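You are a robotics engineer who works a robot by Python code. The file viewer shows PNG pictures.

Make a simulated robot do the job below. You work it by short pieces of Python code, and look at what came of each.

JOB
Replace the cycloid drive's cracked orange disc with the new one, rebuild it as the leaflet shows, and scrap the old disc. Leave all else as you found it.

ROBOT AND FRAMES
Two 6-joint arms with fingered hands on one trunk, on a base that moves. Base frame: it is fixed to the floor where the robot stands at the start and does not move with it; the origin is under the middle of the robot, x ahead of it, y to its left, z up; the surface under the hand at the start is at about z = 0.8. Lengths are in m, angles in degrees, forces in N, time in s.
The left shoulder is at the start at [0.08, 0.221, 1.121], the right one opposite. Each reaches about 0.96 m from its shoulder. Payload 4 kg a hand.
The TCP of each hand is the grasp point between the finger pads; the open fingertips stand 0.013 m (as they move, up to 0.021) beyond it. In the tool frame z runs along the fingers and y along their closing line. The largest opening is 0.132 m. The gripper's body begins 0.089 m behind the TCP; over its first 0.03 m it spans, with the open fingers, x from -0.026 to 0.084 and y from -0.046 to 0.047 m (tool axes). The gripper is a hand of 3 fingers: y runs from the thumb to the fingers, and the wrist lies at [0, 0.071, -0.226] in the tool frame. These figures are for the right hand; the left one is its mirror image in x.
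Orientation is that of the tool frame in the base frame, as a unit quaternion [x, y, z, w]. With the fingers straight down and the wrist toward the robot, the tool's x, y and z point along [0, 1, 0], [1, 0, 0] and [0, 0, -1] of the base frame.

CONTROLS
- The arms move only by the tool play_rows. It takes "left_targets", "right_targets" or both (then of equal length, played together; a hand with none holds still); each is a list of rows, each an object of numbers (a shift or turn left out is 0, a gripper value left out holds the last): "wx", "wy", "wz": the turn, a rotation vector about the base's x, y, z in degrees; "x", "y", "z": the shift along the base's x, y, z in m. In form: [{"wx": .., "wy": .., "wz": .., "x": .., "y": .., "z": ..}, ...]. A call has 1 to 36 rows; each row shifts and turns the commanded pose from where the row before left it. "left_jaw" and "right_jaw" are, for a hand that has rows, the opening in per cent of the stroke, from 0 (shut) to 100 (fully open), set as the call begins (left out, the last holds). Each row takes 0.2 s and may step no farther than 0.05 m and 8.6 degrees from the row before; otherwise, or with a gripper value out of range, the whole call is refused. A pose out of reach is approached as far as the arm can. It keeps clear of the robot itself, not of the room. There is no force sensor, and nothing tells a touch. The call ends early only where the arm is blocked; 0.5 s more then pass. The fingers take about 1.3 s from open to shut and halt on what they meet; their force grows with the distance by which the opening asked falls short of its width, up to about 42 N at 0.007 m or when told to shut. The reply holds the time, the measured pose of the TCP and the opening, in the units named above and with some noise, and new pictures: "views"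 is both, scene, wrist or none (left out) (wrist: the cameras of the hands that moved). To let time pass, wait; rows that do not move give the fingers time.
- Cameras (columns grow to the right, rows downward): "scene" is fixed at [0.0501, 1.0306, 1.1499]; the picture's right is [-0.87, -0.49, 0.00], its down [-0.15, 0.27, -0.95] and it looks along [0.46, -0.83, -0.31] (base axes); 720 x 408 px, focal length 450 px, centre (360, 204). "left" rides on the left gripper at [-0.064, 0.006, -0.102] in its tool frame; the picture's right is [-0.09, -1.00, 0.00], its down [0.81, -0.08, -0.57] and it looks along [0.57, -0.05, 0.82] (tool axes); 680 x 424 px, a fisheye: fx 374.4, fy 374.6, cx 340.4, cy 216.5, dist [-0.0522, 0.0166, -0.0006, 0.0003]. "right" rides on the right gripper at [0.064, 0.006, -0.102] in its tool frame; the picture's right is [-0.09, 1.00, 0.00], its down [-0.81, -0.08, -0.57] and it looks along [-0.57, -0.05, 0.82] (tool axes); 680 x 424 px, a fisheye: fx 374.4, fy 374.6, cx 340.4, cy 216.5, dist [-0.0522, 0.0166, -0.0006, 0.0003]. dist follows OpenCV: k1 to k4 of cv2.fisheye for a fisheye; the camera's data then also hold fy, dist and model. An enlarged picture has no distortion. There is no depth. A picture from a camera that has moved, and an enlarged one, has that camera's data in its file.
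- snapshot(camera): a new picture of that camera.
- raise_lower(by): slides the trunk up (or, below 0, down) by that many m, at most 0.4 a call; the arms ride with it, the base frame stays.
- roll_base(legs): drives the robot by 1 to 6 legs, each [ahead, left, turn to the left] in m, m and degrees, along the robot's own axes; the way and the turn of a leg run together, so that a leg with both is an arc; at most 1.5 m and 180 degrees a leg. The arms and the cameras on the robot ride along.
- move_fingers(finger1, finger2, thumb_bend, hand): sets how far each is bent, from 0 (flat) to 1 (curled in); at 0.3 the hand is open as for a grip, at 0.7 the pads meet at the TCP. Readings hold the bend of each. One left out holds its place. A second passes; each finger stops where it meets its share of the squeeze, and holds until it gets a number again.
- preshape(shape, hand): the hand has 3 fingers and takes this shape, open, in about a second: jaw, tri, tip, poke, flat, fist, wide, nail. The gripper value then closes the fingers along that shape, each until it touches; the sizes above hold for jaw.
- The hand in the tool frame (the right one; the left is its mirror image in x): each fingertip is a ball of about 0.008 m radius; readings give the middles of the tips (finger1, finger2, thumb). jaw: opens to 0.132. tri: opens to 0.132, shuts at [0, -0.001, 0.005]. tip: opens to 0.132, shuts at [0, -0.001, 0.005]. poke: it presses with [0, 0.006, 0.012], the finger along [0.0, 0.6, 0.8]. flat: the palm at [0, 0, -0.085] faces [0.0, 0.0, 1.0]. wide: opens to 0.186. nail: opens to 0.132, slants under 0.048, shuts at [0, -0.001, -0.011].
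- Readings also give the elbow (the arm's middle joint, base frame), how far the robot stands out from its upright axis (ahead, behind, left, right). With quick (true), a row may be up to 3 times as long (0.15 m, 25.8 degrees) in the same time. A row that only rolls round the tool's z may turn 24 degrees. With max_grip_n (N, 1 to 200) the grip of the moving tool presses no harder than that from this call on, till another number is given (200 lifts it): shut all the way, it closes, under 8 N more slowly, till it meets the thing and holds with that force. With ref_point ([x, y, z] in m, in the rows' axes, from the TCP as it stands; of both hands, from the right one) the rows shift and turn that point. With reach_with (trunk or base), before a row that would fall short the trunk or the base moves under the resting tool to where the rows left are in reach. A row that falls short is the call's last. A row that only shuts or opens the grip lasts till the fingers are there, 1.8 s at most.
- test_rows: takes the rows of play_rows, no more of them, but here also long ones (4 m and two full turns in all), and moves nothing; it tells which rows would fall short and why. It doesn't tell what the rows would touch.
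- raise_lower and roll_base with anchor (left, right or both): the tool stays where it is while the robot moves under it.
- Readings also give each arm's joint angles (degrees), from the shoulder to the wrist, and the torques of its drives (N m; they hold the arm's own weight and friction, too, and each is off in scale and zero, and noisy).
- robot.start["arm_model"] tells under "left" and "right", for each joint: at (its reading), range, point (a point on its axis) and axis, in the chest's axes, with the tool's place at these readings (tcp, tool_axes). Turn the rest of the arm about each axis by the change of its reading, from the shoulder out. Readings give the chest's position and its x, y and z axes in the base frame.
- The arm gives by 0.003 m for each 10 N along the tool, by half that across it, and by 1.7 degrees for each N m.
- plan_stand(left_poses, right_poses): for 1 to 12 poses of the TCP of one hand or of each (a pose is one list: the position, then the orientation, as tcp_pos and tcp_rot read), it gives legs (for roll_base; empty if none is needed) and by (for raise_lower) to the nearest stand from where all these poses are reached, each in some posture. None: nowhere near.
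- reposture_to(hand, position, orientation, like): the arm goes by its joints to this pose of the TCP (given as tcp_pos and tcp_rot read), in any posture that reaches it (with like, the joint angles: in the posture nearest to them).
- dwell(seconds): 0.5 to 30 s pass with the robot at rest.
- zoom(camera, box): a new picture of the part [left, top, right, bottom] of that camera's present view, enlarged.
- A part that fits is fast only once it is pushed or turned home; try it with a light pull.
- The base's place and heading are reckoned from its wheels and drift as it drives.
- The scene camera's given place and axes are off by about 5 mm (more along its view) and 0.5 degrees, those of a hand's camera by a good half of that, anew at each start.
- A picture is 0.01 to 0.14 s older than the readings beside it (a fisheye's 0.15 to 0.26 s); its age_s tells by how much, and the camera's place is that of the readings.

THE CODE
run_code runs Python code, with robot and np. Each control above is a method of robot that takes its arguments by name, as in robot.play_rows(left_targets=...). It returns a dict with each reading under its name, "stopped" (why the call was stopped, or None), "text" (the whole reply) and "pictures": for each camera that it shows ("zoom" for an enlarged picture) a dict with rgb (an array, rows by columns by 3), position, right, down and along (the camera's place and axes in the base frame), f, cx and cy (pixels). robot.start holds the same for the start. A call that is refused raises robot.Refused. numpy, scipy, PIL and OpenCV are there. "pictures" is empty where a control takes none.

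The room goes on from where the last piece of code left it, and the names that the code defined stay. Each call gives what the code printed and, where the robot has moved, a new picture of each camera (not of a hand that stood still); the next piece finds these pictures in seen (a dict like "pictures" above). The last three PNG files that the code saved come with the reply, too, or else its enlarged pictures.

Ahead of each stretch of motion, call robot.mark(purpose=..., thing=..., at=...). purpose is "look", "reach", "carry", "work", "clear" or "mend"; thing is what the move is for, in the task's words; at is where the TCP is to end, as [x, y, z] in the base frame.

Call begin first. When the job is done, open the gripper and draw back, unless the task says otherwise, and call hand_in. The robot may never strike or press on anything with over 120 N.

Request:
begin()

```text
The code runs in /workdir/runs/start0.
clock: 0.0
left_tcp_pos: [0.5327, 0.6862, 0.7176]
left_tcp_rot: [0.686, 0.685, 0.247, -0.004]
left_opening: 0.132
left_shape: jaw
left_bend: [0.3, 0.3, 0.3]
left_fingertips: [[-0.0122, 0.0736, 0.0047], [0.0121, 0.0739, 0.0048], [-0.0004, -0.0745, 0.0034]]
left_joint angles: [41.0, 36.5, 0.0, 76.4, -29.9, -113.7, -45.9]
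left_joint torques: [-1.05, 20.06, 0.95, 6.41, -0.21, 0.07, -0.12]
left_elbow: [0.2709, 0.3879, 0.841]
right_tcp_pos: [0.2275, -0.3466, 1.1678]
right_tcp_rot: [0.707, 0.707, -0.002, 0.0]
right_opening: 0.1318
right_shape: jaw
right_bend: [0.3, 0.3, 0.3]
right_fingertips: [[0.0118, 0.0737, 0.0053], [-0.0124, 0.073, 0.0051], [-0.0005, -0.0756, 0.0035]]
right_joint angles: [30.0, 77.0, 0.0, 130.5, 20.8, 114.9, -14.7]
right_joint torques: [0.2, 14.24, 1.54, -2.98, 0.1, -0.32, 0.03]
right_elbow: [0.4044, -0.4069, 1.0747]
trunk travel left (down, up): [-0.373, 0.467]
robot x, y, heading: [-0.0009, 0.0012, -0.0]
stands out: [0.616, 0.29, 0.705, 0.483]
chest position: [0.0017, 0.0009, 1.1212]
chest axes: [[1.0, 0.0, -0.0027], [0.0, 1.0, -0.0004], [0.0027, 0.0004, 1.0]]
at 0 s; pictures: scene, right, left
```

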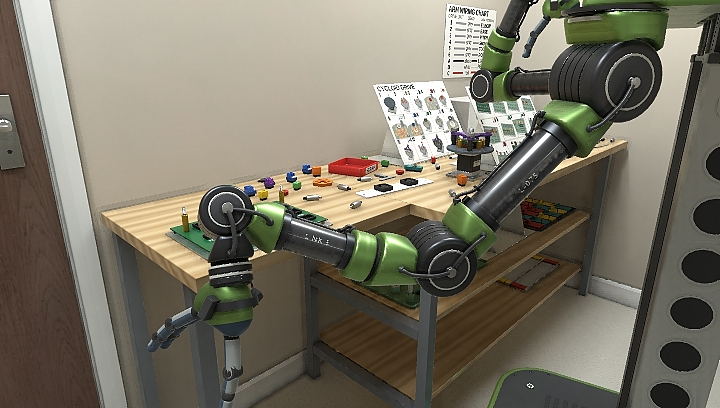

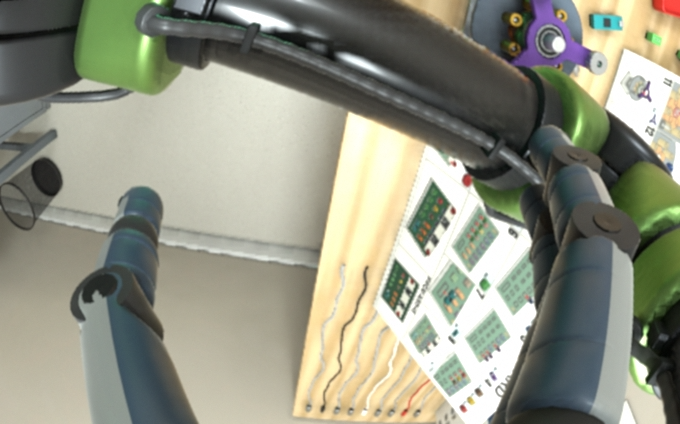

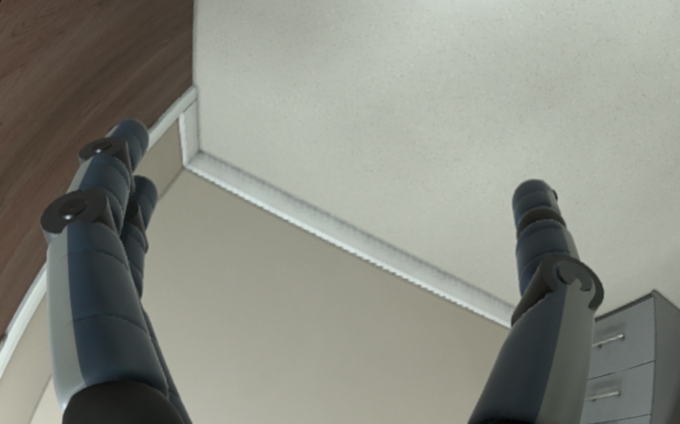

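```python
import json
from PIL import Image
print({k:(v if k not in('pictures','text') else None) for k,v in robot.start.items()})
for k,p in robot.start['pictures'].items():
    print(k,{a:b for a,b in p.items() if a!='rgb'})
def save(p,name,scale=1):
    im=Image.fromarray(p['rgb'] if isinstance(p,dict) else p)
    if scale!=1: im=im.resize((int(im.width*scale),int(im.height*scale)),Image.LANCZOS)
    im.save(name)
Z={}
def zoom(cam,box,name):
    r=robot.zoom(camera=cam,box=box)
    p=r['pictures']['zoom']; Z[name]=p
    save(p,name+'.png'); print(name,p['rgb'].shape,{a:b for a,b in p.items() if a!='rgb'})
    return p
zoom('scene',[365,75,475,170],'z1')
zoom('scene',[420,110,520,200],'z2')
zoom('scene',[310,140,440,215],'z3')
```

```text
{'stopped': None, 'text': None, 'clock': 0.0, 'left_tcp_pos': [0.5327, 0.6862, 0.7176], 'left_tcp_rot': [0.686, 0.685, 0.247, -0.004], 'left_opening': 0.132, 'left_shape': 'jaw', 'left_bend': [0.3, 0.3, 0.3], 'left_fingertips': [[-0.0122, 0.0736, 0.0047], [0.0121, 0.0739, 0.0048], [-0.0004, -0.0745, 0.0034]], 'left_joint angles': [41.0, 36.5, 0.0, 76.4, -29.9, -113.7, -45.9], 'left_joint torques': [-1.05, 20.06, 0.95, 6.41, -0.21, 0.07, -0.12], 'left_elbow': [0.2709, 0.3879, 0.841], 'right_tcp_pos': [0.2275, -0.3466, 1.1678], 'right_tcp_rot': [0.707, 0.707, -0.002, 0.0], 'right_opening': 0.1318, 'right_shape': 'jaw', 'right_bend': [0.3, 0.3, 0.3], 'right_fingertips': [[0.0118, 0.0737, 0.0053], [-0.0124, 0.073, 0.0051], [-0.0005, -0.0756, 0.0035]], 'right_joint angles': [30.0, 77.0, 0.0, 130.5, 20.8, 114.9, -14.7], 'right_joint torques': [0.2, 14.24, 1.54, -2.98, 0.1, -0.32, 0.03], 'right_elbow': [0.4044, -0.4069, 1.0747], 'trunk travel left (down, up)': [-0.373, 0.467], 'robot x, y, heading': [-0.0009, 0.0012, -0.0], 'stands out': [0.616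, 0.29, 0.705, 0.483], 'chest position': [0.0017, 0.0009, 1.1212], 'chest axes': [[1.0, 0.0, -0.0027], [0.0, 1.0, -0.0004], [0.0027, 0.0004, 1.0]], 'pictures': None, 'arm_model': {'left': {'at': [40.98, 36.55, 0.0, 76.36, -29.93, -113.68, -45.92], 'range': [[-107.0, 107.0], [-66.0, 124.0], [0.0, 0.0], [2.0, 147.0], [-164.0, 164.0], [-115.0, 115.0], [-172.0, 172.0]], 'point': [[0.0767, 0.2204, 0.104], [0.0769, 0.2204, 0.0004], [0.1278, 0.2644, -0.0898], [0.2693, 0.3869, -0.2776], [0.3565, 0.4627, -0.2697], [0.518, 0.6032, -0.1787], [0.494, 0.6246, -0.2409]], 'axis': [[-0.0027, -0.0004, 1.0], [0.6558, -0.7549, 0.0015], [0.0, 0.0, 0.0], [0.6558, -0.7549, 0.0015], [-0.6943, -0.6039, -0.3913], [0.7162, -0.5268, -0.4578], [0.3433, -0.3052, 0.8883]], 'slides': [False, False, False, False, False, False, False], 'tcp': [0.5282, 0.6856, -0.4001], 'tool_axes': [[-0.0617, 0.9363, 0.3456], [0.9386, -0.0633, 0.3392], [0.3395, 0.3453, -0.8749]]}, 'right': {'at': [30.01, 77.02, 0.0, 130.55, 20.82, 114.93, -14.73], 'range': [[-107.0, 107.0], [-66.0, 124.0], [0.0, 0.0], [2.0, 147.0], [-164.0, 164.0], [-115.0, 115.0], [-172.0, 172.0]], 'point': [[0.0767, -0.2213, 0.1039], [0.0769, -0.2213, 0.0003], [0.1719, -0.2761, -0.0248], [0.4009, -0.4083, -0.0462], [0.3858, -0.3998, 0.0684], [0.2921, -0.3461, 0.2743], [0.2472, -0.3461, 0.2206]], 'axis': [[0.0027, 0.0004, -1.0], [-0.5002, -0.8659, -0.0017], [0.0, 0.0, 0.0], [-0.5002, -0.8659, -0.0017], [-0.4031, 0.2311, 0.8855], [-0.1951, -0.967, 0.1636], [-0.6409, -0.0005, -0.7676]], 'slides': [False, False, False, False, False, False, False], 'tcp': [0.2219, -0.3462, 0.0485], 'tool_axes': [[0.0, 1.0, -0.0007], [1.0, 0.0, 0.0025], [0.0025, -0.0007, -1.0]]}}}
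scene {'position': array([0.0501, 1.0306, 1.1499]), 'right': array([-0.8734, -0.487 ,  0.    ]), 'down': array([-0.153 ,  0.2743, -0.9494]), 'along': array([ 0.4623, -0.8292, -0.3141]), 'f': 449.6, 'cx': 360.0, 'cy': 204.0, 'age_s': 0.05}
right {'position': array([ 0.2349, -0.2798,  1.2683]), 'right': array([ 0.9958, -0.092 , -0.0027]), 'down': array([-0.0736, -0.8139,  0.5763]), 'along': array([-0.0553, -0.5737, -0.8172]), 'f': 374.4, 'cx': 340.4, 'cy': 216.5, 'fy': 374.6, 'dist': array([-0.0522,  0.0166, -0.0006,  0.0003]), 'model': 'fisheye', 'age_s': 0.175}
left {'position': array([0.5066, 0.5916, 0.7875]), 'right': array([-0.9312, -0.0232, -0.3637]), 'down': array([-0.311 ,  0.57  ,  0.7605]), 'along': array([ 0.1897,  0.8213, -0.538 ]), 'f': 374.4, 'cx': 340.4, 'cy': 216.5, 'fy': 374.6, 'dist': array([-0.0522,  0.0166, -0.0006,  0.0003]), 'model': 'fisheye', 'age_s': 0.167}
z1 (408, 720, 3) {'position': array([0.0501, 1.0306, 1.1499]), 'right': array([-0.8734, -0.487 ,  0.    ]), 'down': array([-0.153 ,  0.2743, -0.9494]), 'along': array([ 0.4623, -0.8292, -0.3141]), 'f': 1930.8, 'cx': 102.3, 'cy': 554.0, 'age_s': 0.05}
z2 (408, 720, 3) {'position': array([0.0501, 1.0306, 1.1499]), 'right': array([-0.8734, -0.487 ,  0.    ]), 'down': array([-0.153 ,  0.2743, -0.9494]), 'along': array([ 0.4623, -0.8292, -0.3141]), 'f': 2038.1, 'cx': -138.7, 'cy': 426.1, 'age_s': 0.05}
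z3 (408, 720, 3) {'position': array([0.0501, 1.0306, 1.1499]), 'right': array([-0.8734, -0.487 ,  0.    ]), 'down': array([-0.153 ,  0.2743, -0.9494]), 'along': array([ 0.4623, -0.8292, -0.3141]), 'f': 2445.7, 'cx': 278.4, 'cy': 348.2, 'age_s': 0.05}
at 0 s; pictures: z1.png, z2.png, z3.png
```

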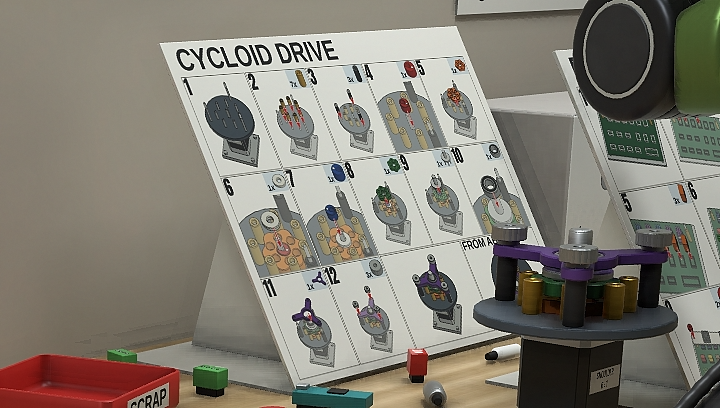

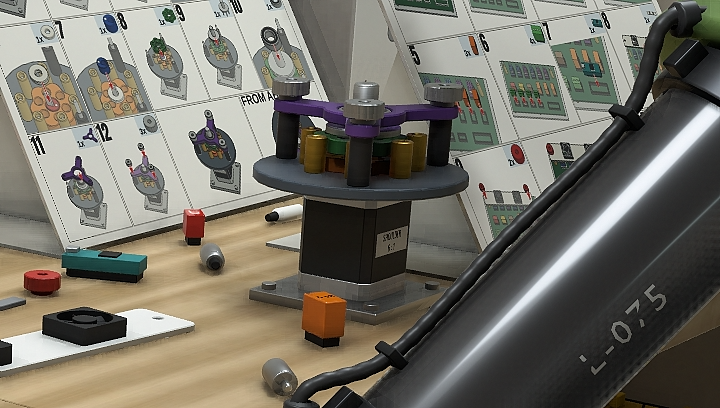

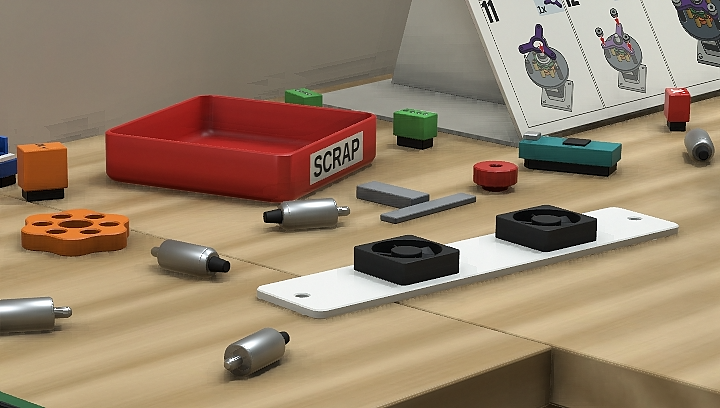

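```python
zoom('scene',[378,90,438,124],'z1')
zoom('scene',[384,113,456,147],'z2')
zoom('scene',[395,133,465,168],'z3')
```

```text
z1 (408, 720, 3) {'position': array([0.0501, 1.0306, 1.1499]), 'right': array([-0.8734, -0.487 ,  0.    ]), 'down': array([-0.153 ,  0.2743, -0.9494]), 'along': array([ 0.4623, -0.8292, -0.3141]), 'f': 5395.0, 'cx': -216.0, 'cy': 1368.0, 'age_s': 0.05}
z2 (408, 720, 3) {'position': array([0.0501, 1.0306, 1.1499]), 'right': array([-0.8734, -0.487 ,  0.    ]), 'down': array([-0.153 ,  0.2743, -0.9494]), 'along': array([ 0.4623, -0.8292, -0.3141]), 'f': 4495.9, 'cx': -240.0, 'cy': 944.0, 'age_s': 0.05}
z3 (408, 720, 3) {'position': array([0.0501, 1.0306, 1.1499]), 'right': array([-0.8734, -0.487 ,  0.    ]), 'down': array([-0.153 ,  0.2743, -0.9494]), 'along': array([ 0.4623, -0.8292, -0.3141]), 'f': 4624.3, 'cx': -360.0, 'cy': 754.3, 'age_s': 0.05}
at 0 s; pictures: z1.png, z2.png, z3.png
```

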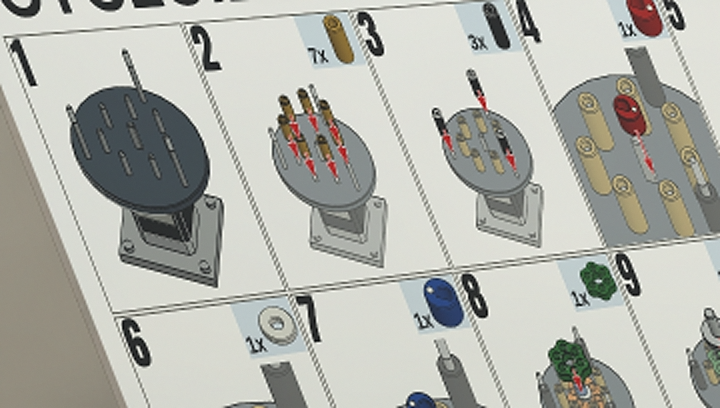

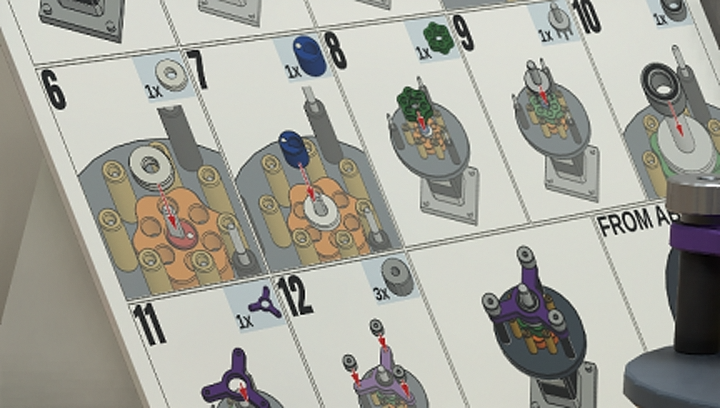

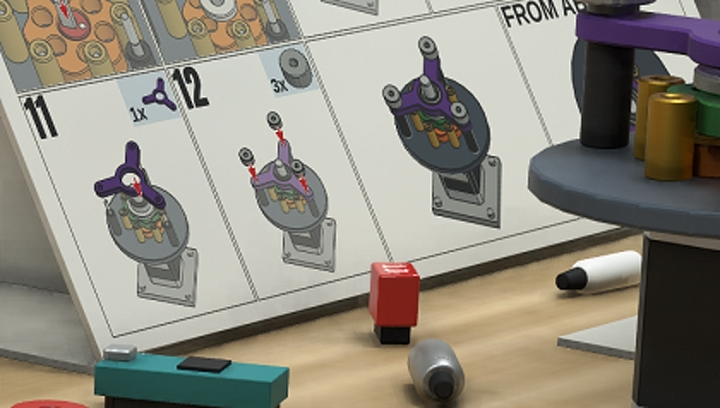

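```python
zoom('scene',[440,124,502,160],'z1')
zoom('right',[455,0,625,100],'z2')
zoom('scene',[150,150,370,275],'z3')
```

```text
z1 (408, 720, 3) {'position': array([0.0501, 1.0306, 1.1499]), 'right': array([-0.8734, -0.487 ,  0.    ]), 'down': array([-0.153 ,  0.2743, -0.9494]), 'along': array([ 0.4623, -0.8292, -0.3141]), 'f': 5095.3, 'cx': -898.0, 'cy': 906.7, 'age_s': 0.05}
z2 (680, 680, 3) {'position': array([ 0.2349, -0.2798,  1.2683]), 'right': array([ 0.9958, -0.092 , -0.0027]), 'down': array([-0.0736, -0.8139,  0.5763]), 'along': array([-0.0553, -0.5737, -0.8172]), 'f': 770.7, 'cx': -254.9, 'cy': 824.6, 'age_s': 0.175}
z3 (408, 720, 3) {'position': array([0.0501, 1.0306, 1.1499]), 'right': array([-0.8734, -0.487 ,  0.    ]), 'down': array([-0.153 ,  0.2743, -0.9494]), 'along': array([ 0.4623, -0.8292, -0.3141]), 'f': 1467.4, 'cx': 686.4, 'cy': 176.3, 'age_s': 0.05}
at 0 s; pictures: z1.png, z2.png, z3.png
```

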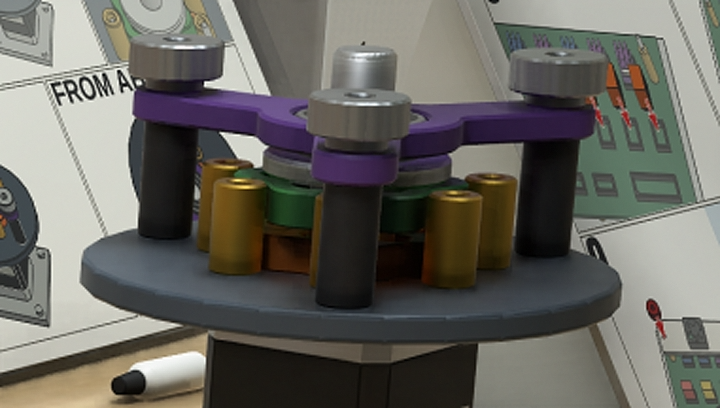

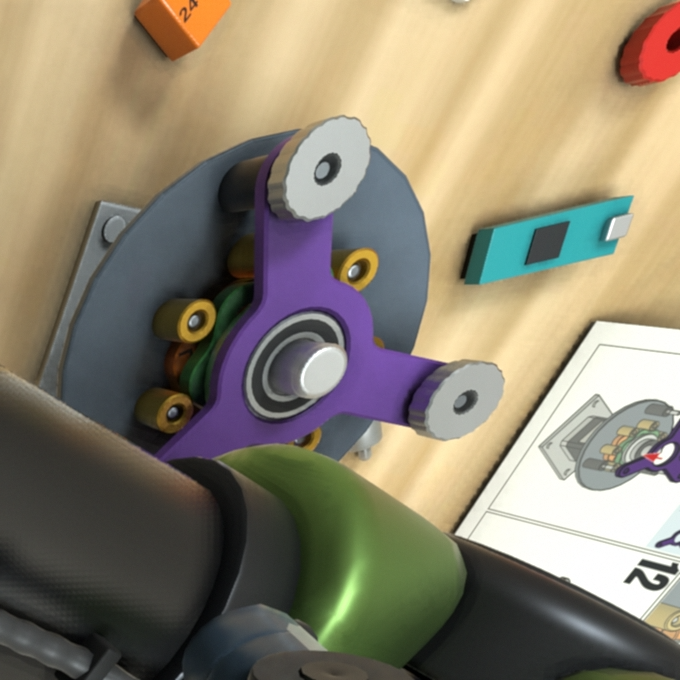

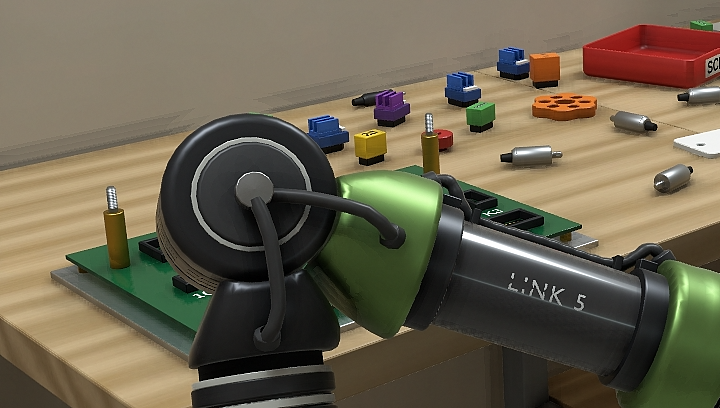

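```python
import cv2
from scipy.spatial.transform import Rotation as Rot
def ray(p,u,v):
    if p.get('model')=='fisheye':
        K=np.array([[p['f'],0,p['cx']],[0,p['fy'],p['cy']],[0,0,1.]])
        x,y=cv2.fisheye.undistortPoints(np.array([[[u,v]]],float),K,np.array(p['dist'],float))[0,0]
    else:
        x=(u-p['cx'])/p['f']; y=(v-p['cy'])/p['f']
    d=x*np.array(p['right'])+y*np.array(p['down'])+np.array(p['along'])
    return np.array(p['position']),d/np.linalg.norm(d)
def proj(p,X):
    X=np.atleast_2d(np.array(X,float))-np.array(p['position'])
    c=np.stack([X@p['right'],X@p['down'],X@p['along']],1)
    if p.get('model')=='fisheye':
        r=np.hypot(c[:,0],c[:,1]); th=np.arctan2(r,c[:,2]); k=p['dist']
        td=th*(1+k[0]*th**2+k[1]*th**4+k[2]*th**6+k[3]*th**8)
        s=td/np.maximum(r,1e-9)
        return np.stack([p['f']*c[:,0]*s+p['cx'],p['fy']*c[:,1]*s+p['cy']],1)
    return np.stack([p['f']*c[:,0]/c[:,2]+p['cx'],p['f']*c[:,1]/c[:,2]+p['cy']],1)
def onz(p,u,v,z):
    o,d=ray(p,u,v); return o+d*(z-o[2])/d[2]
def tri(*obs):
    A=np.zeros((3,3)); b=np.zeros(3); rs=[ray(*o) for o in obs]
    for o,d in rs:
        M=np.eye(3)-np.outer(d,d); A+=M; b+=M@o
    X=np.linalg.solve(A,b)
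    return X,[round(float(np.linalg.norm(np.cross(X-o,d))),4) for o,d in rs]
np.set_printoptions(precision=4,suppress=True)
S1=Z['z1'];R1=Z['z2']
print('shaft',tri((S1,364,50),(R1,323,371)))
print('nutnear',tri((S1,360,95),(R1,328,168)))
print('nutleft',tri((S1,177,41),(R1,466,401)))
print(onz(S1,558,53,0.92))
S0=robot.start['pictures']['scene']
for n,(u,v) in dict(disc=(322,184),tray=(354,170),c1=(102,211),c2=(195,273),c3=(409,204),c4=(628,141)).items(): print(n,onz(S0,u,v,0.8))
zoom('scene',[408,82,458,116],'z3')
zoom('scene',[410,106,460,140],'z4')
zoom('scene',[300,170,350,198],'z5')
```

```text
shaft (array([ 0.429 , -0.3263,  0.9442]), [0.0098, 0.0098])
nutnear (array([ 0.4135, -0.269 ,  0.9414]), [0.0098, 0.0098])
nutleft (array([ 0.485 , -0.3412,  0.9418]), [0.0105, 0.0105])
[ 0.4036 -0.4736  0.92  ]
disc [0.7489 0.0007 0.8   ]
tray [ 0.7512 -0.1874  0.8   ]
c1 [1.0726 0.4503 0.8   ]
c2 [0.6279 0.5676 0.8   ]
c3 [0.4591 0.0478 0.8   ]
c4 [-0.0212 -1.207   0.8   ]
z3 (408, 720, 3) {'position': array([0.0501, 1.0306, 1.1499]), 'right': array([-0.8734, -0.487 ,  0.    ]), 'down': array([-0.153 ,  0.2743, -0.9494]), 'along': array([ 0.4623, -0.8292, -0.3141]), 'f': 5395.0, 'cx': -516.0, 'cy': 1464.0, 'age_s': 0.05}
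z4 (408, 720, 3) {'position': array([0.0501, 1.0306, 1.1499]), 'right': array([-0.8734, -0.487 ,  0.    ]), 'down': array([-0.153 ,  0.2743, -0.9494]), 'along': array([ 0.4623, -0.8292, -0.3141]), 'f': 5395.0, 'cx': -540.0, 'cy': 1176.0, 'age_s': 0.05}
z5 (408, 720, 3) {'position': array([0.0501, 1.0306, 1.1499]), 'right': array([-0.8734, -0.487 ,  0.    ]), 'down': array([-0.153 ,  0.2743, -0.9494]), 'along': array([ 0.4623, -0.8292, -0.3141]), 'f': 6474.0, 'cx': 864.0, 'cy': 492.0, 'age_s': 0.05}
at 0 s; pictures: z3.png, z4.png, z5.png
```

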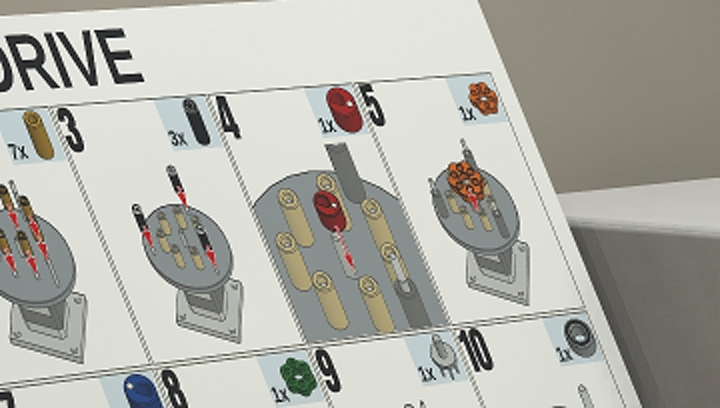

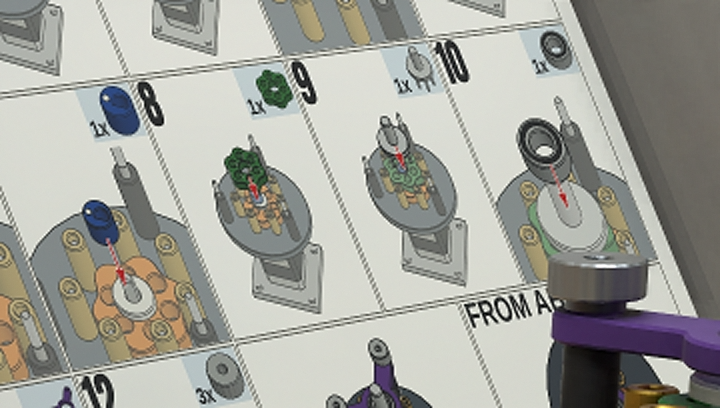

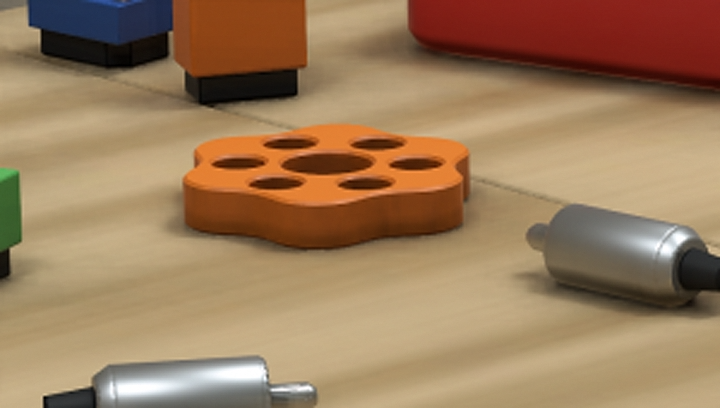

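```python
def rectify(p,z,x0,x1,y0,y1,res,grid=0.05):
    # image up = +x, image left = +y
    xs=np.arange(x1,x0,-res); ys=np.arange(y1,y0,-res)
    Y,X=np.meshgrid(ys,xs)
    P=np.stack([X.ravel(),Y.ravel(),np.full(X.size,z)],1)
    uv=proj(p,P).astype(np.float32)
    im=cv2.remap(p['rgb'],uv[:,0].reshape(X.shape),uv[:,1].reshape(X.shape),cv2.INTER_CUBIC)
    im=np.ascontiguousarray(im)
    if grid:
        for gx in np.arange(np.ceil(x0/grid)*grid,x1,grid):
            r=int(round((x1-gx)/res)); im[min(r,im.shape[0]-1),::3]=(0,255,255); cv2.putText(im,'%.3f'%gx if grid<0.01 else '%.2f'%gx,(2,r-2),0,0.4,(0,0,255),1)
        for gy in np.arange(np.ceil(y0/grid)*grid,y1,grid):
            c=int(round((y1-gy)/res)); im[::3,min(c,im.shape[1]-1)]=(0,255,255); cv2.putText(im,'%.3f'%gy if grid<0.01 else '%.2f'%gy,(c+2,12),0,0.4,(0,0,255),1)
    return im
p=zoom('scene',[270,125,520,230],'zz')
save(rectify(p,0.8,0.2,1.0,-0.7,0.3,0.001),'r1.png')
R0=robot.start['pictures']['right']
save(rectify(R0,0.8,0.0,0.8,-1.1,-0.1,0.001),'r2.png')
```

```text
zz (408, 720, 3) {'position': array([0.0501, 1.0306, 1.1499]), 'right': array([-0.8734, -0.487 ,  0.    ]), 'down': array([-0.153 ,  0.2743, -0.9494]), 'along': array([ 0.4623, -0.8292, -0.3141]), 'f': 1294.8, 'cx': 259.2, 'cy': 280.3, 'age_s': 0.05}
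at 0 s; pictures: zz.png, r1.png, r2.png
```

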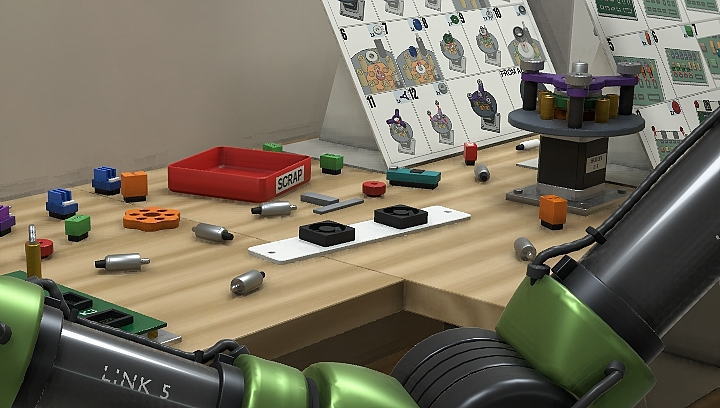

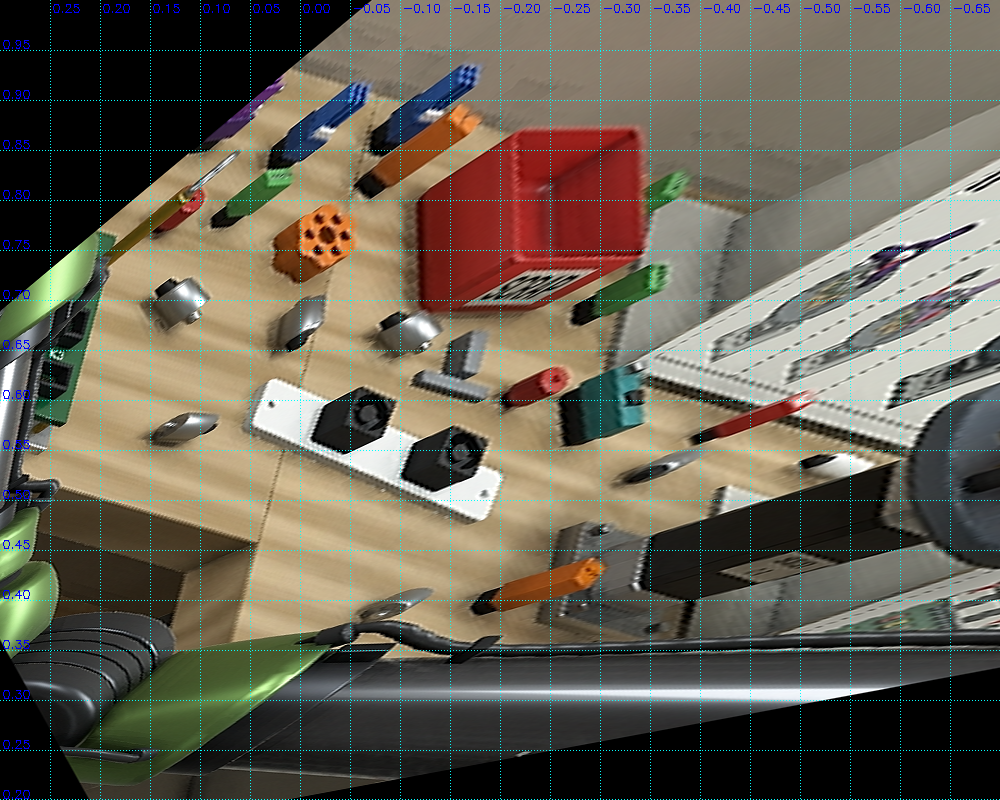

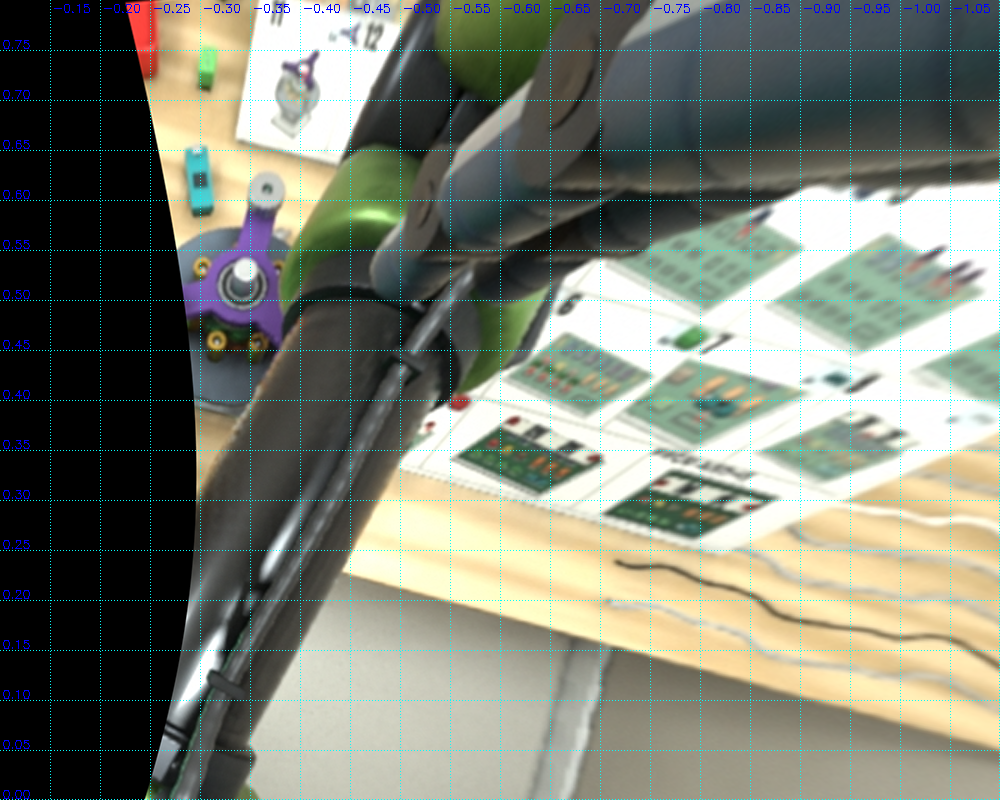

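```python
from scipy.optimize import least_squares
AM=robot.start['arm_model']
def fk(q,side='right',pts=False):
    m=AM[side]; R=np.eye(3); t=np.zeros(3); P=[]
    for i in range(7):
        p=np.array(m['point'][i]); P.append(R@p+t)
        a=np.array(m['axis'][i])
        if np.linalg.norm(a)<0.5: continue
        Ri=Rot.from_rotvec(a/np.linalg.norm(a)*np.radians(q[i]-m['at'][i])).as_matrix()
        t=R@(p-Ri@p)+t; R=R@Ri
    T=R@np.array(m['tcp'])+t; A=R@np.array(m['tool_axes']).T
    return (T,A,P) if pts else (T,A)
def Rdown(yaw):
    # yaw = direction of tool y (thumb->fingers) in base, degrees
    c,s=np.cos(np.radians(yaw)),np.sin(np.radians(yaw))
    y=np.array([c,s,0]); z=np.array([0,0,-1.]); x=np.cross(y,z)
    return np.stack([x,y,z],1)
IDX=[0,1,3,4,5,6]
def ik(pos,R,chest,q0,side='right'):
    rng=np.array(AM[side]['range'])[IDX]
    def f(x):
        q=np.zeros(7); q[IDX]=x; T,A=fk(q,side)
        return np.r_[(T+chest-pos),0.2*Rot.from_matrix(A@R.T).as_rotvec()]
    x0=np.clip(np.array(q0,float)[IDX],rng[:,0]+.01,rng[:,1]-.01)
    s=least_squares(f,x0,bounds=(rng[:,0],rng[:,1]),xtol=1e-6,ftol=1e-8,x_scale=50)
    q=np.zeros(7); q[IDX]=s.x
    return q,np.linalg.norm(s.fun)
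print(Rdown(0))
for up in (0.25,0.4):
  ch=np.array([0.002,0.001,1.121+up])
  for sg in (1,-1):
    print('up',up,'sg',sg)
    q=np.array([10,30,0,80,0,60*sg,0.]) if sg==1 else np.array([10,30,0,80,160,-60,0.])
    for yaw in range(0,360,30):
        best=None
        for j7 in (-120,0,120):
            q0=np.array([10,30,0,80,0 if sg==1 else 150,60*sg,j7])
            qq,e=ik(np.array([0.43,-0.32,0.93]),Rdown(yaw),ch,q0)
            if best is None or e<best[1]: best=(qq,e)
        T,A,P=fk(best[0],pts=True)
        print(yaw,best[0].round(0),round(best[1],4),'elbow',(P[3]+ch).round(2))
```

```text
[[-0.  1.  0.]
 [ 1.  0.  0.]
 [ 0.  0. -1.]]
up 0.25 sg 1
0 [ 15. -13.   0. 126. 164. 115. 154.] 0.1384 elbow [ 0.03 -0.21  1.  ]
30 [ 12.  -7.   0. 124. 147. 115. 116.] 0.104 elbow [ 0.07 -0.22  0.99]
60 [  7.  -2.   0. 122. 136. 115.  87.] 0.0501 elbow [ 0.11 -0.22  1.  ]
90 [  5.   1.   0. 122. 136. 112.  64.] 0.0 elbow [ 0.13 -0.22  1.  ]
120 [   7.   -4.    0.  128.  -31.  -96. -138.] 0.0 elbow [ 0.09 -0.22  0.99]
150 [  13.   -7.    0.  131.  -11.  -86. -166.] 0.0 elbow [ 0.07 -0.22  0.99]
180 [  22.   -7.    0.  131. -164.   86.  -18.] 0.0082 elbow [ 0.07 -0.22  0.99]
210 [ 25.  -4.   0. 128.  32. -97. 137.] 0.0 elbow [ 0.09 -0.23  0.99]
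240 [  27.    2.    0.  122. -136.  113.  -65.] 0.0 elbow [ 0.12 -0.24  1.  ]
270 [  24.   -2.    0.  122. -136.  115.  -88.] 0.0537 elbow [ 0.1  -0.23  1.  ]
300 [  19.   -8.    0.  124. -148.  115. -118.] 0.1068 elbow [ 0.07 -0.22  0.99]
330 [  18.  -13.    0.  126. -164.  115. -156.] 0.1399 elbow [ 0.03 -0.21  1.  ]
up 0.25 sg -1
0 [  16.  -13.    0.  126.  -13. -115.  -25.] 0.1381 elbow [ 0.03 -0.21  1.  ]
30 [  12.   -7.    0.  124.  -33. -115.  -64.] 0.104 elbow [ 0.07 -0.22  0.99]
60 [  7.  -2.   0. 122. 136. 115.  87.] 0.0501 elbow [ 0.11 -0.22  1.  ]
90 [  5.   1.   0. 122. 136. 112.  64.] 0.0 elbow [ 0.13 -0.22  1.  ]
120 [  7.  -4.   0. 128. 149.  96.  42.] 0.0 elbow [ 0.09 -0.22  0.99]
150 [ 10.  -7.   0. 131. 164.  86.  17.] 0.011 elbow [ 0.07 -0.22  0.99]
180 [ 20.  -7.   0. 131.  12. -86. 164.] 0.0 elbow [ 0.07 -0.22  0.99]
210 [ 25.  -4.   0. 128.  32. -97. 137.] 0.0 elbow [ 0.09 -0.23  0.99]
240 [  27.    2.    0.  122.   44. -113.  115.] 0.0 elbow [ 0.12 -0.24  1.  ]
270 [  24.   -2.    0.  122.   44. -115.   92.] 0.0537 elbow [ 0.1  -0.23  1.  ]
300 [  19.   -8.    0.  124.   32. -115.   62.] 0.1068 elbow [ 0.07 -0.22  0.99]
330 [  16.  -13.    0.  126.   12. -115.   22.] 0.1393 elbow [ 0.03 -0.21  1.  ]
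up 0.4 sg 1
0 [ 13.  -2.   0.  96. 164. 115. 158.] 0.0728 elbow [ 0.1  -0.23  1.15]
30 [ 11.  -0.   0.  96. 151. 115. 129.] 0.0391 elbow [ 0.12 -0.23  1.15]
60 [  6.   1.   0.  97. 141. 111. 104.] 0.0 elbow [ 0.12 -0.22  1.15]
90 [  5.  -5.   0. 103. 140.  93.  81.] 0.0 elbow [ 0.09 -0.22  1.14]
120 [  7. -10.   0. 108. 148.  74.  55.] 0.0 elbow [ 0.05 -0.22  1.15]
150 [  13.  -13.    0.  111.  -13.  -60. -160.] 0.0 elbow [ 0.03 -0.21  1.15]
180 [ 20. -13.   0. 111.  14. -60. 157.] 0.0 elbow [ 0.04 -0.2   1.15]
210 [ 25. -10.   0. 108.  33. -75. 123.] 0.0 elbow [ 0.06 -0.21  1.15]
240 [  27.   -4.    0.  102. -140.   94.  -83.] 0.0 elbow [ 0.09 -0.22  1.14]
270 [  26.    1.    0.   96. -141.  112. -105.] 0.0 elbow [ 0.12 -0.24  1.15]
300 [  21.   -0.    0.   96. -152.  115. -130.] 0.0418 elbow [ 0.11 -0.23  1.15]
330 [  19.   -2.    0.   96. -164.  115. -160.] 0.0752 elbow [ 0.1  -0.23  1.15]
up 0.4 sg -1
0 [  15.   -3.    0.   96.  -11. -115.  -20.] 0.0705 elbow [ 0.1  -0.23  1.14]
30 [  11.    0.    0.   96.  -29. -115.  -51.] 0.0391 elbow [ 0.12 -0.23  1.15]
60 [   6.    1.    0.   97.  -39. -111.  -76.] 0.0 elbow [ 0.12 -0.22  1.15]
90 [  5.  -5.   0. 103. 140.  93.  81.] 0.0 elbow [ 0.09 -0.22  1.14]
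120 [  7. -10.   0. 108. 148.  74.  55.] 0.0 elbow [ 0.05 -0.22  1.15]
150 [ 11. -13.   0. 111. 164.  60.  23.] 0.0061 elbow [ 0.03 -0.21  1.15]
180 [ 20. -13.   0. 111.  14. -60. 157.] 0.0 elbow [ 0.04 -0.2   1.15]
210 [ 25. -10.   0. 108.  33. -75. 123.] 0.0 elbow [ 0.06 -0.21  1.15]
240 [ 27.  -4.   0. 102.  40. -94.  97.] 0.0 elbow [ 0.09 -0.22  1.14]
270 [  26.    1.    0.   96.   39. -112.   75.] 0.0 elbow [ 0.12 -0.24  1.15]
300 [  21.   -0.    0.   96.   27. -115.   50.] 0.0418 elbow [ 0.11 -0.23  1.15]
330 [  17.   -3.    0.   96.   10. -115.   17.] 0.0716 elbow [ 0.1  -0.23  1.14]
at 0 s; pictures: none, as the robot has not moved
```

```python
pts=dict(drive=[0.43,-0.32,0.90],driveup=[0.43,-0.32,1.03],park=[0.42,-0.02,0.805],park2=[0.33,-0.25,0.805],park3=[0.58,0.1,0.805],new=[0.75,0,0.805],tray=[0.75,-0.19,0.82])
for up in (0.2,0.3,0.35,0.4):
  ch=np.array([0.002,0.001,1.121+up]); print('up',up)
  for n,P in pts.items():
    ok=[]
    q=np.array([5,0,0,100,140,90,80.])
    for yaw in range(40,200,10):
        qq,e=ik(np.array(P),Rdown(yaw),ch,q)
        if e<1e-3: ok.append(yaw); q=qq
    print('  ',n,ok[:1],ok[-1:],len(ok))
```

```text
up 0.2
   drive [90] [140] 6
   driveup [] [] 0
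   park [120] [190] 8
   park2 [90] [150] 7
   park3 [60] [190] 14
   new [150] [150] 1
   tray [100] [160] 7
up 0.3
   drive [70] [140] 8
   driveup [100] [140] 5
   park [100] [190] 10
   park2 [60] [150] 10
   park3 [120] [190] 8
   new [] [] 0
   tray [150] [160] 2
up 0.35
   drive [60] [140] 9
   driveup [90] [140] 6
   park [80] [190] 12
   park2 [50] [160] 12
   park3 [150] [190] 5
   new [] [] 0
   tray [] [] 0
up 0.4
   drive [50] [140] 10
   driveup [80] [140] 7
   park [60] [190] 14
   park2 [40] [160] 13
   park3 [] [] 0
   new [] [] 0
   tray [] [] 0
at 0 s; pictures: none, as the robot has not moved
```

```python
def quat(R): return Rot.from_matrix(R).as_quat().tolist()
def brief(r):
    R=Rot.from_quat(r['right_tcp_rot']).as_matrix()
    yaw=np.degrees(np.arctan2(R[1,1],R[0,1]))
    print('t',r['clock'],'stopped',r['stopped'],'pos',r['right_tcp_pos'],'yaw %.1f'%yaw,'z',R[:,2].round(3),'open',r['right_opening'],'bend',r['right_bend'],'\n   q',r['right_joint angles'],'tq',r['right_joint torques'],'chest',r['chest position'],'\n   tips',r['right_fingertips'])
ch=np.array([0.002,0.001,1.121+0.35])
P0=np.array([0.39,-0.30,1.04])
qq,e=ik(P0,Rdown(120),ch,[5,0,0,100,140,90,80.]); print(qq,e)
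robot.mark(purpose='reach',thing='first nut of the cycloid drive',at=P0.tolist())
r=robot.raise_lower(by=0.35); brief(r)
try:
    r=robot.reposture_to(hand='right',position=P0.tolist(),orientation=quat(Rdown(120)),like=qq.tolist()); brief(r); print(r['text'])
except robot.Refused as ex: print('refused',ex)
```

```text
[  3.8569  -9.3544   0.     135.2512 147.2252  99.2643  42.8446] 1.2312044759572296e-10
t 4.9 stopped None pos [0.2294, -0.3453, 1.5181] yaw -0.0 z [-0.003 -0.003 -1.   ] open 0.1318 bend [0.3, 0.3, 0.3] 
   q [30.0, 76.9, 0.0, 130.7, 20.8, 114.8, -14.7] tq [0.33, 13.87, 1.68, -2.63, 0.14, -0.41, 0.06] chest [0.005, 0.0009, 1.4711] 
   tips [[0.0118, 0.0737, 0.0053], [-0.0124, 0.073, 0.0051], [-0.0005, -0.0756, 0.0035]]
t 9.3 stopped None pos [0.3898, -0.2998, 1.0398] yaw 119.9 z [-0.002 -0.001 -1.   ] open 0.1318 bend [0.3, 0.3, 0.3] 
   q [3.9, -9.6, 0.0, 135.8, 147.1, 99.5, 42.7] tq [0.05, 2.5, 1.58, 7.56, -0.28, -0.31, 0.04] chest [0.0038, 0.0008, 1.4697] 
   tips [[0.0118, 0.0737, 0.0053], [-0.0124, 0.073, 0.0051], [-0.0005, -0.0756, 0.0035]]
clock: 9.3
left_tcp_pos: [0.5323, 0.6865, 1.0664]
left_tcp_rot: [0.685, 0.685, 0.248, -0.004]
left_opening: 0.132
left_shape: jaw
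left_bend: [0.3, 0.3, 0.3]
left_fingertips: [[-0.0122, 0.0736, 0.0047], [0.0121, 0.0739, 0.0048], [-0.0004, -0.0745, 0.0034]]
left_joint angles: [41.0, 36.6, 0.0, 76.2, -30.0, -113.6, -45.9]
left_joint torques: [0.0, 19.31, 0.66, 6.72, -0.19, 0.1, -0.05]
left_elbow: [0.2694, 0.3861, 1.1931]
right_tcp_pos: [0.3898, -0.2998, 1.0398]
right_tcp_rot: [-0.258, 0.966, 0.0, -0.001]
right_opening: 0.1318
right_shape: jaw
right_bend: [0.3, 0.3, 0.3]
right_fingertips: [[0.0118, 0.0737, 0.0053], [-0.0124, 0.073, 0.0051], [-0.0005, -0.0756, 0.0035]]
right_joint angles: [3.9, -9.6, 0.0, 135.8, 147.1, 99.5, 42.7]
right_joint torques: [0.05, 2.5, 1.58, 7.56, -0.28, -0.31, 0.04]
right_elbow: [0.0545, -0.2204, 1.0968]
trunk travel left (down, up): [-0.723, 0.117]
robot x, y, heading: [-0.0009, 0.0012, -0.0]
stands out: [0.616, 0.29, 0.706, 0.379]
chest position: [0.0038, 0.0008, 1.4697]
chest axes: [[1.0, 0.0, -0.002], [0.0, 1.0, -0.001], [0.002, 0.001, 1.0]]
at 9 s; pictures: scene, right, left
```

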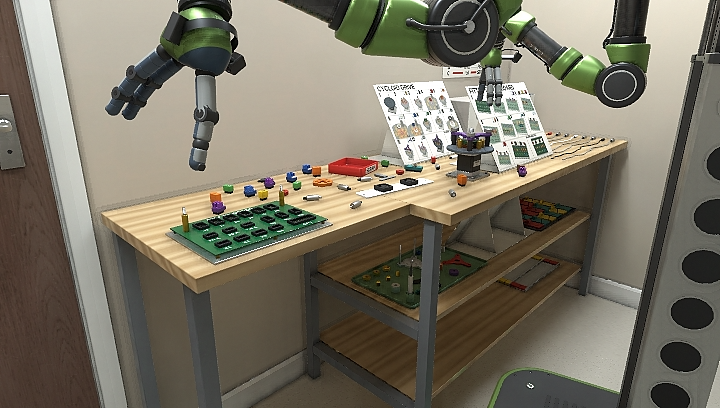

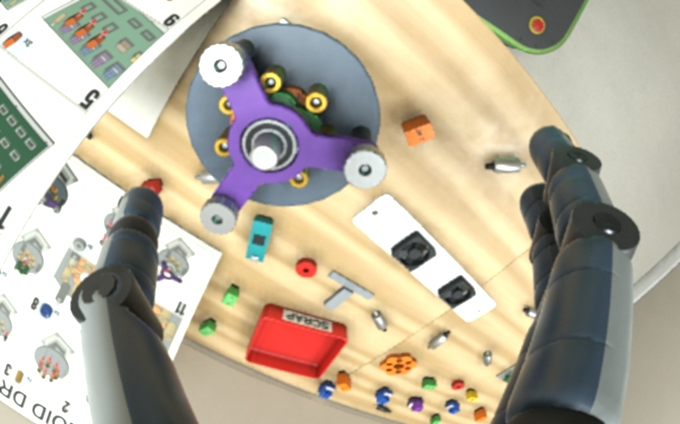

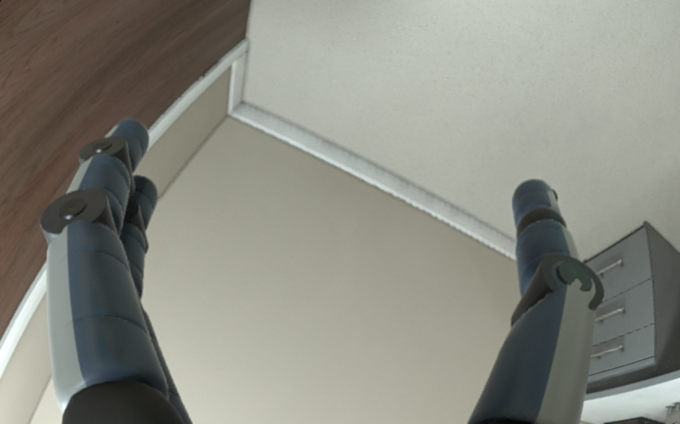

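```python
A0=seen['right']; SC=seen['scene']
A1=zoom('right',[180,15,400,240],'a1')
A2=zoom('right',[335,140,395,200],'a2')
save(rectify(A0,0.8,0.25,0.95,-0.55,0.35,0.001),'r1.png')
r=robot.snapshot(camera='right'); print(r['text'])
```

```text
a1 (680, 680, 3) {'position': array([ 0.3326, -0.3249,  1.1419]), 'right': array([-0.4167,  0.9091, -0.0021]), 'down': array([0.7454, 0.3429, 0.5716]), 'along': array([ 0.5203,  0.2366, -0.8205]), 'f': 931.5, 'cx': 501.1, 'cy': 617.0, 'age_s': 0.186}
a2 (680, 680, 3) {'position': array([ 0.3326, -0.3249,  1.1419]), 'right': array([-0.4167,  0.9091, -0.0021]), 'down': array([0.7454, 0.3429, 0.5716]), 'along': array([ 0.5203,  0.2366, -0.8205]), 'f': 2536.7, 'cx': 168.7, 'cy': 661.2, 'age_s': 0.186}
taken
at 9 s; pictures: a1.png, a2.png, r1.png
```

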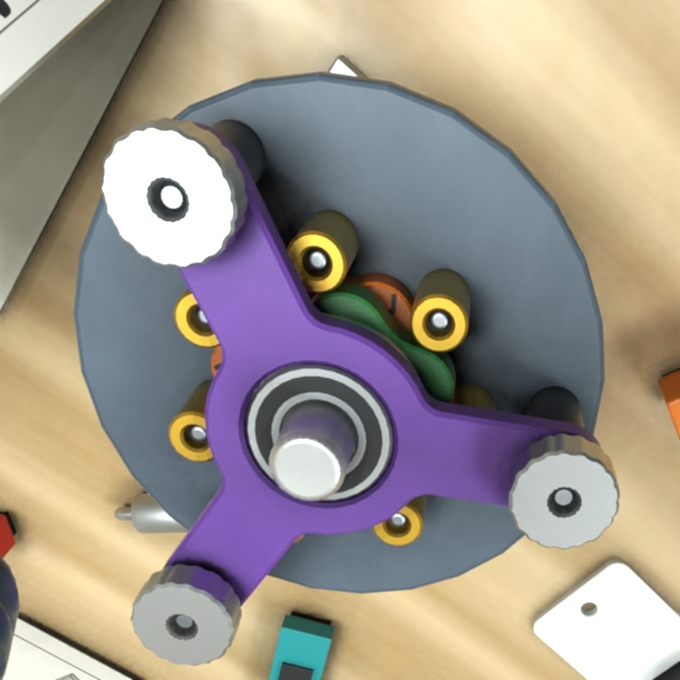

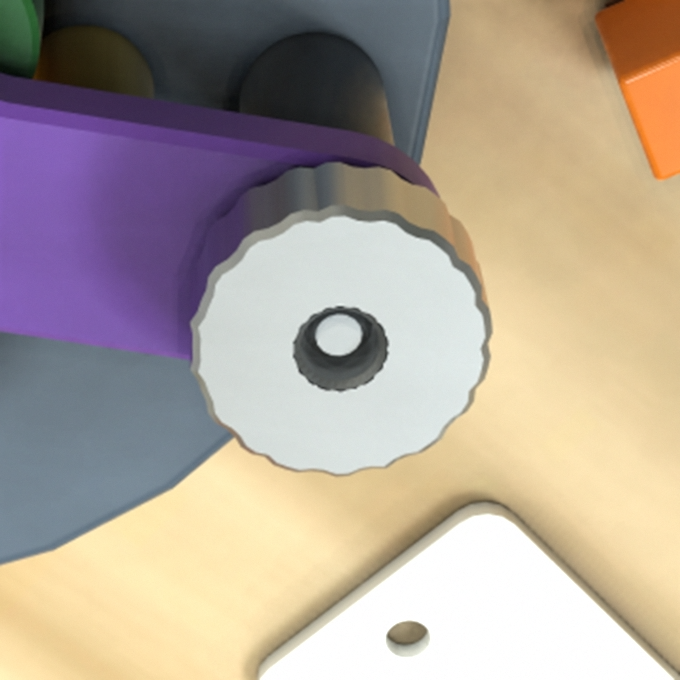

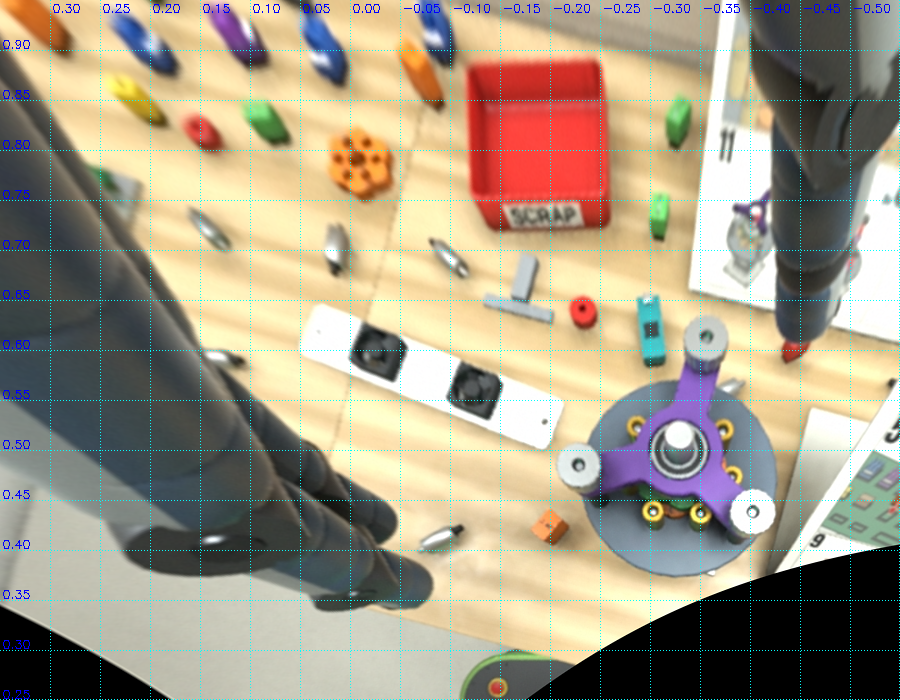

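```python
print(r.keys()); print({k:v for k,v in r['pictures']['right'].items() if k!='rgb'})
def mark_pts(p,X,rad=None,col=(255,0,0)):
    im=np.ascontiguousarray(p['rgb'].copy())
    for x in np.atleast_2d(X):
        u,v=proj(p,x)[0]
        cv2.drawMarker(im,(int(round(u)),int(round(v))),col,cv2.MARKER_CROSS,10,1)
        if rad:
            d=x-p['position']; d/=np.linalg.norm(d); a=np.cross(d,[0.3,0.5,0.1]); a/=np.linalg.norm(a); b=np.cross(d,a)
            t=np.linspace(0,2*np.pi,60); uv=proj(p,x+rad*(np.outer(np.cos(t),a)+np.outer(np.sin(t),b)))
            for q in uv: cv2.circle(im,(int(round(q[0])),int(round(q[1]))),1,col,-1)
    return im
Rt=Rot.from_quat([-0.258, 0.966, 0.0, -0.001]).as_matrix(); Pt=np.array([0.3898, -0.2998, 1.0398])
tips=np.array([[0.0118, 0.0737, 0.0053], [-0.0124, 0.073, 0.0051], [-0.0005, -0.0756, 0.0035]])@Rt.T+Pt
T1=zoom('right',[90,170,190,270],'t1'); T2=zoom('right',[500,115,620,235],'t2')
save(np.hstack([mark_pts(T1,tips,0.008),mark_pts(T2,tips,0.008)]),'t.png')
S2=zoom('scene',[410,60,560,200],'s2')
S3=zoom('scene',[345,220,545,330],'s3')
```

```text
dict_keys(['stopped', 'text', 'taken', 'pictures'])
{'position': array([ 0.3326, -0.3249,  1.1419]), 'right': array([-0.4167,  0.9091, -0.0021]), 'down': array([0.7454, 0.3429, 0.5716]), 'along': array([ 0.5203,  0.2366, -0.8205]), 'f': 374.4, 'cx': 340.4, 'cy': 216.5, 'fy': 374.6, 'dist': array([-0.0522,  0.0166, -0.0006,  0.0003]), 'model': 'fisheye', 'age_s': 0.186}
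t1 (680, 680, 3) {'position': array([ 0.3326, -0.3249,  1.1419]), 'right': array([-0.4167,  0.9091, -0.0021]), 'down': array([0.7454, 0.3429, 0.5716]), 'along': array([ 0.5203,  0.2366, -0.8205]), 'f': 1727.6, 'cx': 1420.1, 'cy': 319.8, 'age_s': 0.186}
t2 (680, 680, 3) {'position': array([ 0.3326, -0.3249,  1.1419]), 'right': array([-0.4167,  0.9091, -0.0021]), 'down': array([0.7454, 0.3429, 0.5716]), 'along': array([ 0.5203,  0.2366, -0.8205]), 'f': 1254.7, 'cx': -576.4, 'cy': 527.6, 'age_s': 0.186}
s2 (408, 720, 3) {'position': array([0.0501, 1.0306, 1.1499]), 'right': array([-0.8734, -0.487 ,  0.    ]), 'down': array([-0.153 ,  0.2743, -0.9494]), 'along': array([ 0.4623, -0.8292, -0.3141]), 'f': 1310.2, 'cx': -4.3, 'cy': 419.7, 'age_s': 0.028}
s3 (408, 720, 3) {'position': array([0.0501, 1.0306, 1.1499]), 'right': array([-0.8734, -0.487 ,  0.    ]), 'down': array([-0.153 ,  0.2743, -0.9494]), 'along': array([ 0.4623, -0.8292, -0.3141]), 'f': 1618.5, 'cx': 54.0, 'cy': -51.6, 'age_s': 0.028}
at 9 s; pictures: t.png, s2.png, s3.png
```

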